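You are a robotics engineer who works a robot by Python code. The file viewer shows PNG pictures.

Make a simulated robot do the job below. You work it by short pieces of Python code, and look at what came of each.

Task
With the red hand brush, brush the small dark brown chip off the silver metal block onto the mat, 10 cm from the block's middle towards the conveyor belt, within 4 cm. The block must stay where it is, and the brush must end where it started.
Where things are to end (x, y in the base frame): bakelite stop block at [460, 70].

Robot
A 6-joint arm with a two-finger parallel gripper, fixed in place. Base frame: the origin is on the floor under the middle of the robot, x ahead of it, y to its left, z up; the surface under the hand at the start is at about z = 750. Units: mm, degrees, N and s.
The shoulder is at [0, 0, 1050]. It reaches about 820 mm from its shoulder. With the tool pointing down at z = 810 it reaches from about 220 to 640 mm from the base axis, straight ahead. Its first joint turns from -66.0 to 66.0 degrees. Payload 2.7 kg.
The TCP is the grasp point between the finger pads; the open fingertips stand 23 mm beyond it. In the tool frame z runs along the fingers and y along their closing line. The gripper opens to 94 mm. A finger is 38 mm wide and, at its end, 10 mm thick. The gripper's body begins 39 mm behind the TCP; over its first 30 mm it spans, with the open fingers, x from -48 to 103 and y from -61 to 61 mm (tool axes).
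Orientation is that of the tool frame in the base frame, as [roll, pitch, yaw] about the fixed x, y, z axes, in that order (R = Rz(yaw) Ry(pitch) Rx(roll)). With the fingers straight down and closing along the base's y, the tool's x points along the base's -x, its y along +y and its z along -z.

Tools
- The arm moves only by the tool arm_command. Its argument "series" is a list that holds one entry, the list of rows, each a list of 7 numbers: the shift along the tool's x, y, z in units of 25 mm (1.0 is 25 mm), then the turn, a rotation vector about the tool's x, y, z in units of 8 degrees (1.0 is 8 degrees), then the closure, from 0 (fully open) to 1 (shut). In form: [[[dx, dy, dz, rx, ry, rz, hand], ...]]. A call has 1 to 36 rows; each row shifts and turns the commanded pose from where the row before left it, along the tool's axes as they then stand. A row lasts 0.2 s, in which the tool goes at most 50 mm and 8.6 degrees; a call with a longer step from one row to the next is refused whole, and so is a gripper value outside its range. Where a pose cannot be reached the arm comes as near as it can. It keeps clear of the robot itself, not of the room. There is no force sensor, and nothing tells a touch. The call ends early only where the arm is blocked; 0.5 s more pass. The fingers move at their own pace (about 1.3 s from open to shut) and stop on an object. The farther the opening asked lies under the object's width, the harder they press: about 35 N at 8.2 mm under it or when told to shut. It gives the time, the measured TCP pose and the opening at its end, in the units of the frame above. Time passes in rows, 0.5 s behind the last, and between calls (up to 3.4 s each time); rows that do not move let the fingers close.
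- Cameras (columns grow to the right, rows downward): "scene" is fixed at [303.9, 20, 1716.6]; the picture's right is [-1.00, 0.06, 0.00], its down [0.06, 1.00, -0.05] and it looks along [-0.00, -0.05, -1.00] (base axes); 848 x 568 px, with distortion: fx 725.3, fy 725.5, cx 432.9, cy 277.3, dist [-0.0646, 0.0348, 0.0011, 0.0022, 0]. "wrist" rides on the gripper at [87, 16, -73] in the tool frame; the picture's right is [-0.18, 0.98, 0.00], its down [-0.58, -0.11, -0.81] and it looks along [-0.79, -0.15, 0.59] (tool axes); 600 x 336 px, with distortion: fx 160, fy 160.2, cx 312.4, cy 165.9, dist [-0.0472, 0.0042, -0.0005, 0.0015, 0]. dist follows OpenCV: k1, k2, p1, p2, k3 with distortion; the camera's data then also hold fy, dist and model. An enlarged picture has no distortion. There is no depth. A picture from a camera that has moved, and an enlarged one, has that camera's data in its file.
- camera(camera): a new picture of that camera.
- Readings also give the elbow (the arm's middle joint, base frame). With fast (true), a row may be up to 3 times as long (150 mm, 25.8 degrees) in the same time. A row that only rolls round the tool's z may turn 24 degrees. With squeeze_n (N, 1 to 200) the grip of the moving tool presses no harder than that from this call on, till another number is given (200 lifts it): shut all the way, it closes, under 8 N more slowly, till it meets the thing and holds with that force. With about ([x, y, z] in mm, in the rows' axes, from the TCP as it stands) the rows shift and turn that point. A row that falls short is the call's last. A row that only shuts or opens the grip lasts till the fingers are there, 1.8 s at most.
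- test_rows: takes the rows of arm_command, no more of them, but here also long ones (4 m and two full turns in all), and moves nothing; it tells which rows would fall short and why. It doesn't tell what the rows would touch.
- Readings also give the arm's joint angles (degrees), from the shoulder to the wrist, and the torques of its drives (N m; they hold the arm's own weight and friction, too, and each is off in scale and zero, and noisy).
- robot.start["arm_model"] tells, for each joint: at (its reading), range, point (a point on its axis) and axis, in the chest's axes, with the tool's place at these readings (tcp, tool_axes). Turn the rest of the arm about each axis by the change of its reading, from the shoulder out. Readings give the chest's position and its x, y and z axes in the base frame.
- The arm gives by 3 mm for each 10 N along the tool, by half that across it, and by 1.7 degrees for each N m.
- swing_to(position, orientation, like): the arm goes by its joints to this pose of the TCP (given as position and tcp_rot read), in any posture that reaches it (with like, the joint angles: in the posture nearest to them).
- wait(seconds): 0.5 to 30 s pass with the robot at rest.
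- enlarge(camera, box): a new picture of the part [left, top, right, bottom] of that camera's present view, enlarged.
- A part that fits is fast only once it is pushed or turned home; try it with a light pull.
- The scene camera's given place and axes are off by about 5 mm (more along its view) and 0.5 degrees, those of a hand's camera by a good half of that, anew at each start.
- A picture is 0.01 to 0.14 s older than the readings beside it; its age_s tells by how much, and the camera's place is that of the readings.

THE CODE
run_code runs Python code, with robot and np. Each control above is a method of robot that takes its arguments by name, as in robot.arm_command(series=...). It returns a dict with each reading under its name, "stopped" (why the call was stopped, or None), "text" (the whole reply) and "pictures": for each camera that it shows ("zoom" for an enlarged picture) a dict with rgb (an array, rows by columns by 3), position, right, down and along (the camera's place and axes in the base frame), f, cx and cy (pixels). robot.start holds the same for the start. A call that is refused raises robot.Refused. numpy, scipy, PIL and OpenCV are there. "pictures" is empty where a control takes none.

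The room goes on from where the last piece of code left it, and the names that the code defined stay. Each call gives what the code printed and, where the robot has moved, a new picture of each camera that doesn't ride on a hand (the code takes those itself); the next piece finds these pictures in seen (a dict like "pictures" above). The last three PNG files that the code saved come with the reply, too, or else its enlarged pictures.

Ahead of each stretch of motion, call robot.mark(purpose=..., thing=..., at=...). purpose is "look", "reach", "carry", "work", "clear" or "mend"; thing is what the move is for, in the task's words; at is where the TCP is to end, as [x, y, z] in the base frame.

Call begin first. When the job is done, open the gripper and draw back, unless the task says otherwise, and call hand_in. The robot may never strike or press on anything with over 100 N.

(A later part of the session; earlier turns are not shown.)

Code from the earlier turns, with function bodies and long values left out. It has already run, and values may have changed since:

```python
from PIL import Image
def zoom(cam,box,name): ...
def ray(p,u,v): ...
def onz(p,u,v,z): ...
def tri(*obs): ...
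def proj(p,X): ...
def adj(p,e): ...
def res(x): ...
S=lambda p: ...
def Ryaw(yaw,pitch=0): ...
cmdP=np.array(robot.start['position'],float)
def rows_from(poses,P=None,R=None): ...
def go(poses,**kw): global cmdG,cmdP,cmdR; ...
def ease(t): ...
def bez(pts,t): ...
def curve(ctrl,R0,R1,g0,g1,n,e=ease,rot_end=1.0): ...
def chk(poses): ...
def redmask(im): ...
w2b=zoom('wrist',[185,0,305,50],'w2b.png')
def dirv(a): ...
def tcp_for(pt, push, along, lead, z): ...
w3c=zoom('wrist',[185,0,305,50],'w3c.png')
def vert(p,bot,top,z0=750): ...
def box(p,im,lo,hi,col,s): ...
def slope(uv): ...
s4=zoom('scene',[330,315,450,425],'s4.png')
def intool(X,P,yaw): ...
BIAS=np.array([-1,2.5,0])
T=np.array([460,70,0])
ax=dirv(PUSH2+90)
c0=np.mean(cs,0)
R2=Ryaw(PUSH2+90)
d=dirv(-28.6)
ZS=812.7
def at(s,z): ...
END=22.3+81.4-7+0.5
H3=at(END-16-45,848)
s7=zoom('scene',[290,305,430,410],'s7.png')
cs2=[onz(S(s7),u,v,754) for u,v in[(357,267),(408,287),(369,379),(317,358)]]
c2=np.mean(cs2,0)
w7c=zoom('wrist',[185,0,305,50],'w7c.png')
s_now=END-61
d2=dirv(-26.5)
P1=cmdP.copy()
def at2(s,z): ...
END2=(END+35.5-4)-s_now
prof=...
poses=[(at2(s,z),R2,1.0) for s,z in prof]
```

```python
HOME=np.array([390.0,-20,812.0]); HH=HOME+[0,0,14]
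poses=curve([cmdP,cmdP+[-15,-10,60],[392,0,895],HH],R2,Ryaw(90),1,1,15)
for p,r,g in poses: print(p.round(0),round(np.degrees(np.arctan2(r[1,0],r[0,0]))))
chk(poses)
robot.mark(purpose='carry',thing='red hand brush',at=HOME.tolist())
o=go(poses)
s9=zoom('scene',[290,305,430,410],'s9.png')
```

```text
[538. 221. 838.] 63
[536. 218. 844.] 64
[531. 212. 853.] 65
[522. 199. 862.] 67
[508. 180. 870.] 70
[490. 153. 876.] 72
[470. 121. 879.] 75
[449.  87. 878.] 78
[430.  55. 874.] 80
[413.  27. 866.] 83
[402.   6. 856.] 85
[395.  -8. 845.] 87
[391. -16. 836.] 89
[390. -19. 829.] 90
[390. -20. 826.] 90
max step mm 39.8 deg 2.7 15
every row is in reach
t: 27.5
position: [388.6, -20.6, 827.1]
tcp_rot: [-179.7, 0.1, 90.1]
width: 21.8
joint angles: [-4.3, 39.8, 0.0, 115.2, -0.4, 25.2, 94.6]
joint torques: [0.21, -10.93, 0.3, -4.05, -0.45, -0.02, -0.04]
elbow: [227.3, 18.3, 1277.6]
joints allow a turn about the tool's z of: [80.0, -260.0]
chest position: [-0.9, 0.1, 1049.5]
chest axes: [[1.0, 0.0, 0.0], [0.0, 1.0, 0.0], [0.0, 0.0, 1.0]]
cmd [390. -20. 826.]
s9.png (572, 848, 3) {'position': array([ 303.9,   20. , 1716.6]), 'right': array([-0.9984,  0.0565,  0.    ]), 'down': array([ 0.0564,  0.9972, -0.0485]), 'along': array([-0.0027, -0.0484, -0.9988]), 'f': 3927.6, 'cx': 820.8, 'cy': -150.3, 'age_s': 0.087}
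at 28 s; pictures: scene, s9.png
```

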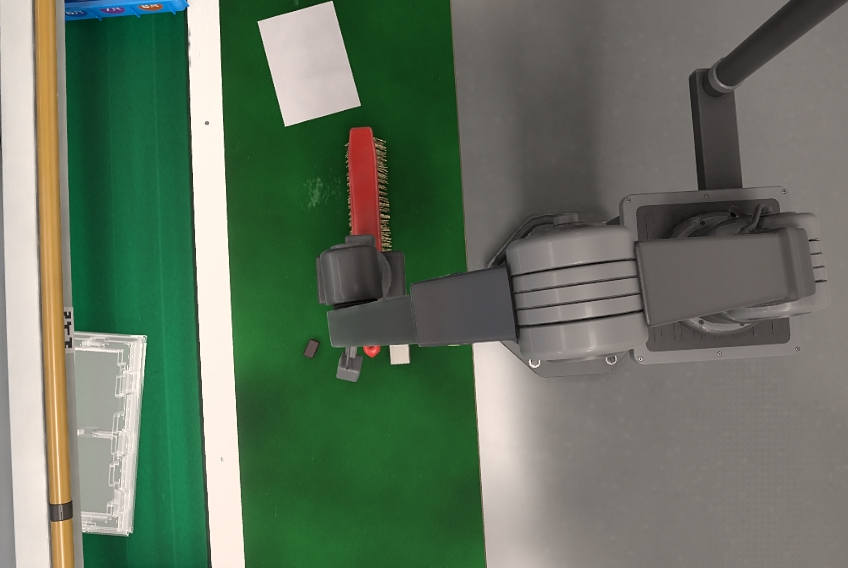

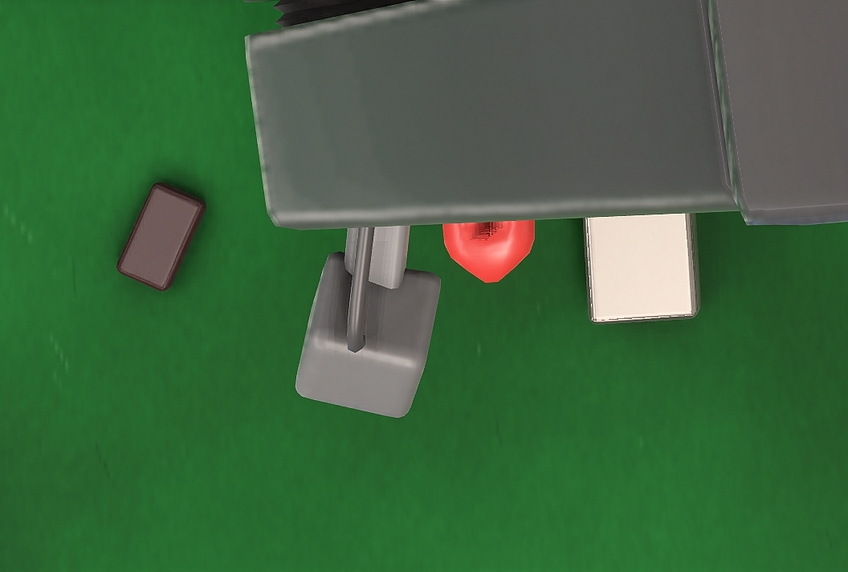

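```python
cs3=[onz(S(s9),u,v,754) for u,v in[(158,180),(208,203),(165,293),(115,269)]]; c3=np.mean(cs3,0)
blk=np.mean([onz(S(s4),u,v,775) for u,v in[(418,121),(524,116),(530,252),(425,258)]],0)
print('chip',c3+BIAS,'block',blk+BIAS,'chip-block',(c3-blk)[:2],'off target',np.hypot(*(c3+BIAS-T)[:2]))
```

```text
chip [476.30118725  61.85880434 754.        ] block [358.43267223  70.82083385 775.        ] chip-block [117.86851502  -8.96202951] off target 18.221080439173218
at 28 s; pictures: none, as the robot has not moved
```

```python
Rh=Ryaw(90); PL=np.array([390.3,-19.8,811.3])
robot.mark(purpose='carry',thing='red hand brush',at=PL.tolist())
o=go(curve([cmdP,PL],Rh,Rh,1,1,4))
UP=np.array([390.3,-19.8,950.])
robot.mark(purpose='clear',thing='red hand brush',at=UP.tolist())
poses=[(PL,Rh,0.45)]+curve([PL,UP],Rh,Rh,0.45,0.0,8)
o=go(poses)
s10=zoom('scene',[260,110,500,370],'s10.png')
w10=robot.camera(camera='wrist')['pictures']['wrist']
Image.fromarray(w10['rgb']).resize((1200,672),Image.LANCZOS).save('w.png')
s11=zoom('scene',[330,120,410,200],'s11.png')
```

```text
t: 28.6
position: [389.2, -20.0, 812.7]
tcp_rot: [179.7, 0.1, 90.0]
width: 21.8
joint angles: [-4.3, 42.3, 0.0, 114.9, -0.2, 22.7, 94.4]
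joint torques: [-0.26, -11.19, 0.32, -3.17, -0.25, -0.01, -0.09]
elbow: [235.8, 17.8, 1264.2]
joints allow a turn about the tool's z of: [80.0, -260.0]
chest position: [-0.9, 0.1, 1049.5]
chest axes: [[1.0, 0.0, 0.0], [0.0, 1.0, 0.0], [0.0, 0.0, 1.0]]
cmd [390.3 -19.8 811.3]
t: 31.5
position: [386.6, -18.8, 950.4]
tcp_rot: [179.8, 0.1, 90.0]
width: 91.9
joint angles: [-4.5, 21.8, 0.0, 115.0, 0.0, 43.1, 94.4]
joint torques: [0.01, -9.28, 0.31, -4.69, -0.38, 0.03, -0.05]
elbow: [145.9, 8.9, 1339.3]
joints allow a turn about the tool's z of: [70.0, -260.0]
chest position: [-0.9, 0.1, 1049.5]
chest axes: [[1.0, 0.0, 0.0], [0.0, 1.0, 0.0], [0.0, 0.0, 1.0]]
cmd [390.3 -19.8 950. ]
s10.png (572, 848, 3) {'position': array([ 303.9,   20. , 1716.6]), 'right': array([-0.9984,  0.0565,  0.    ]), 'down': array([ 0.0564,  0.9972, -0.0485]), 'along': array([-0.0027, -0.0484, -0.9988]), 'f': 1583.5, 'cx': 541.0, 'cy': 368.3, 'age_s': 0.084}
s11.png (572, 848, 3) {'position': array([ 303.9,   20. , 1716.6]), 'right': array([-0.9984,  0.0565,  0.    ]), 'down': array([ 0.0564,  0.9972, -0.0485]), 'along': array([-0.0027, -0.0484, -0.9988]), 'f': 5131.4, 'cx': 871.3, 'cy': 1118.9, 'age_s': 0.084}
at 32 s; pictures: scene, s10.png, w.png, s11.png
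```

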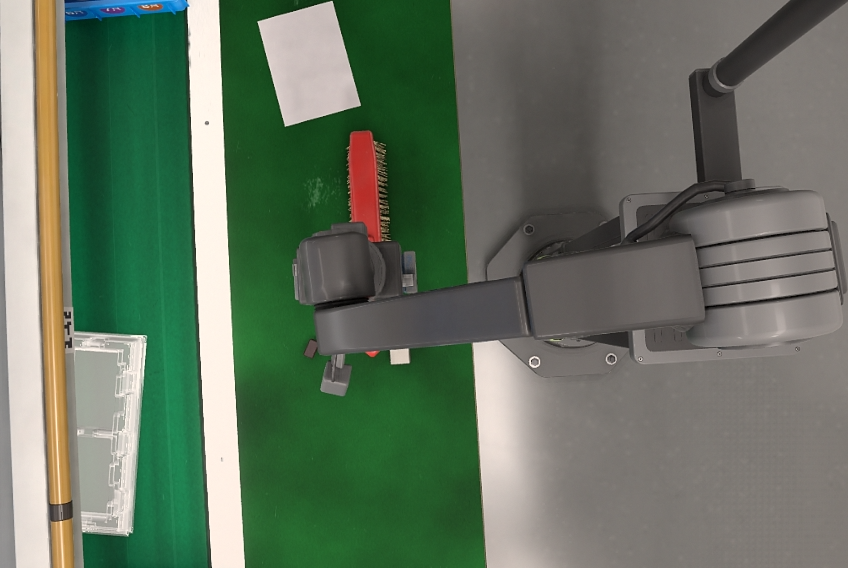

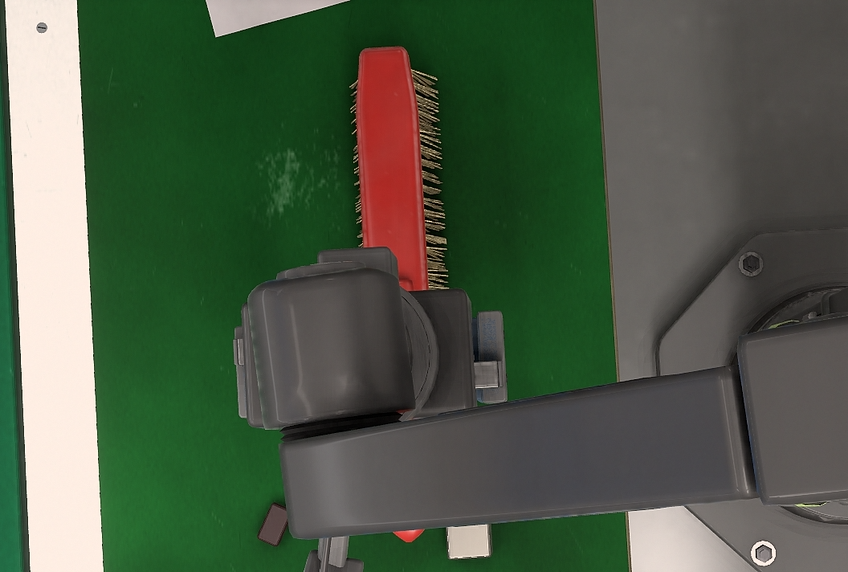

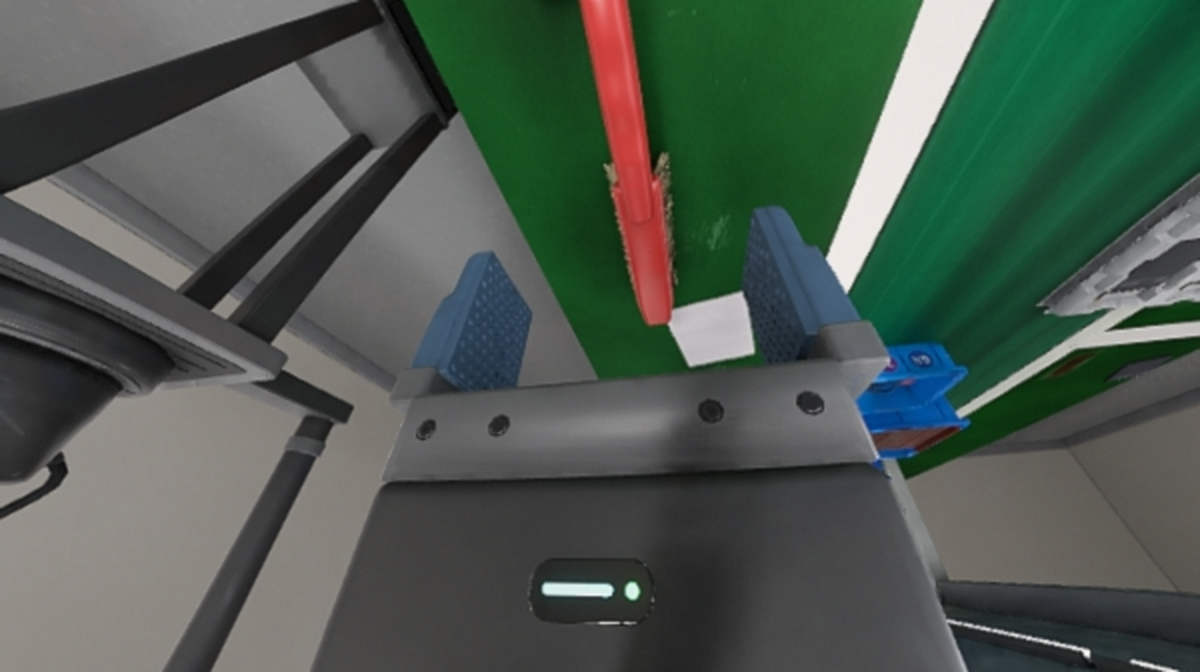

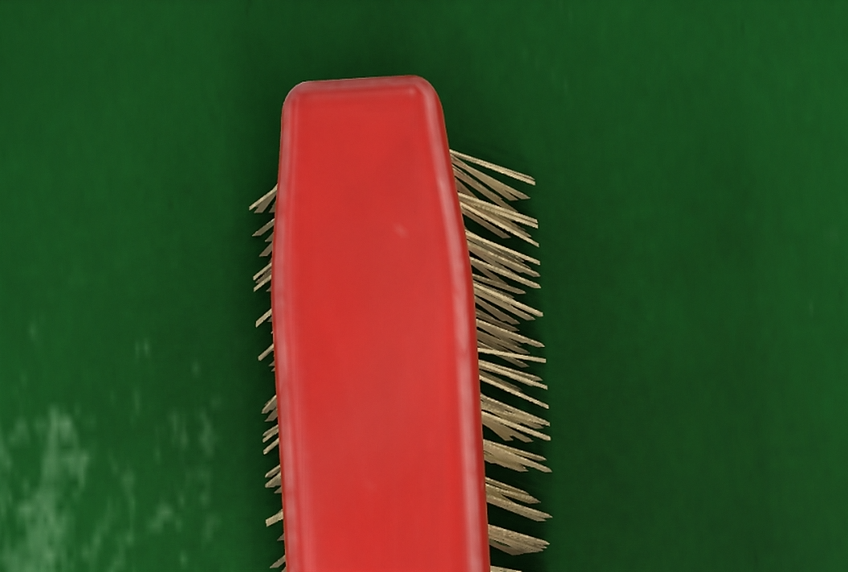

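Request:
hand_in()

```text
Handed in.
```

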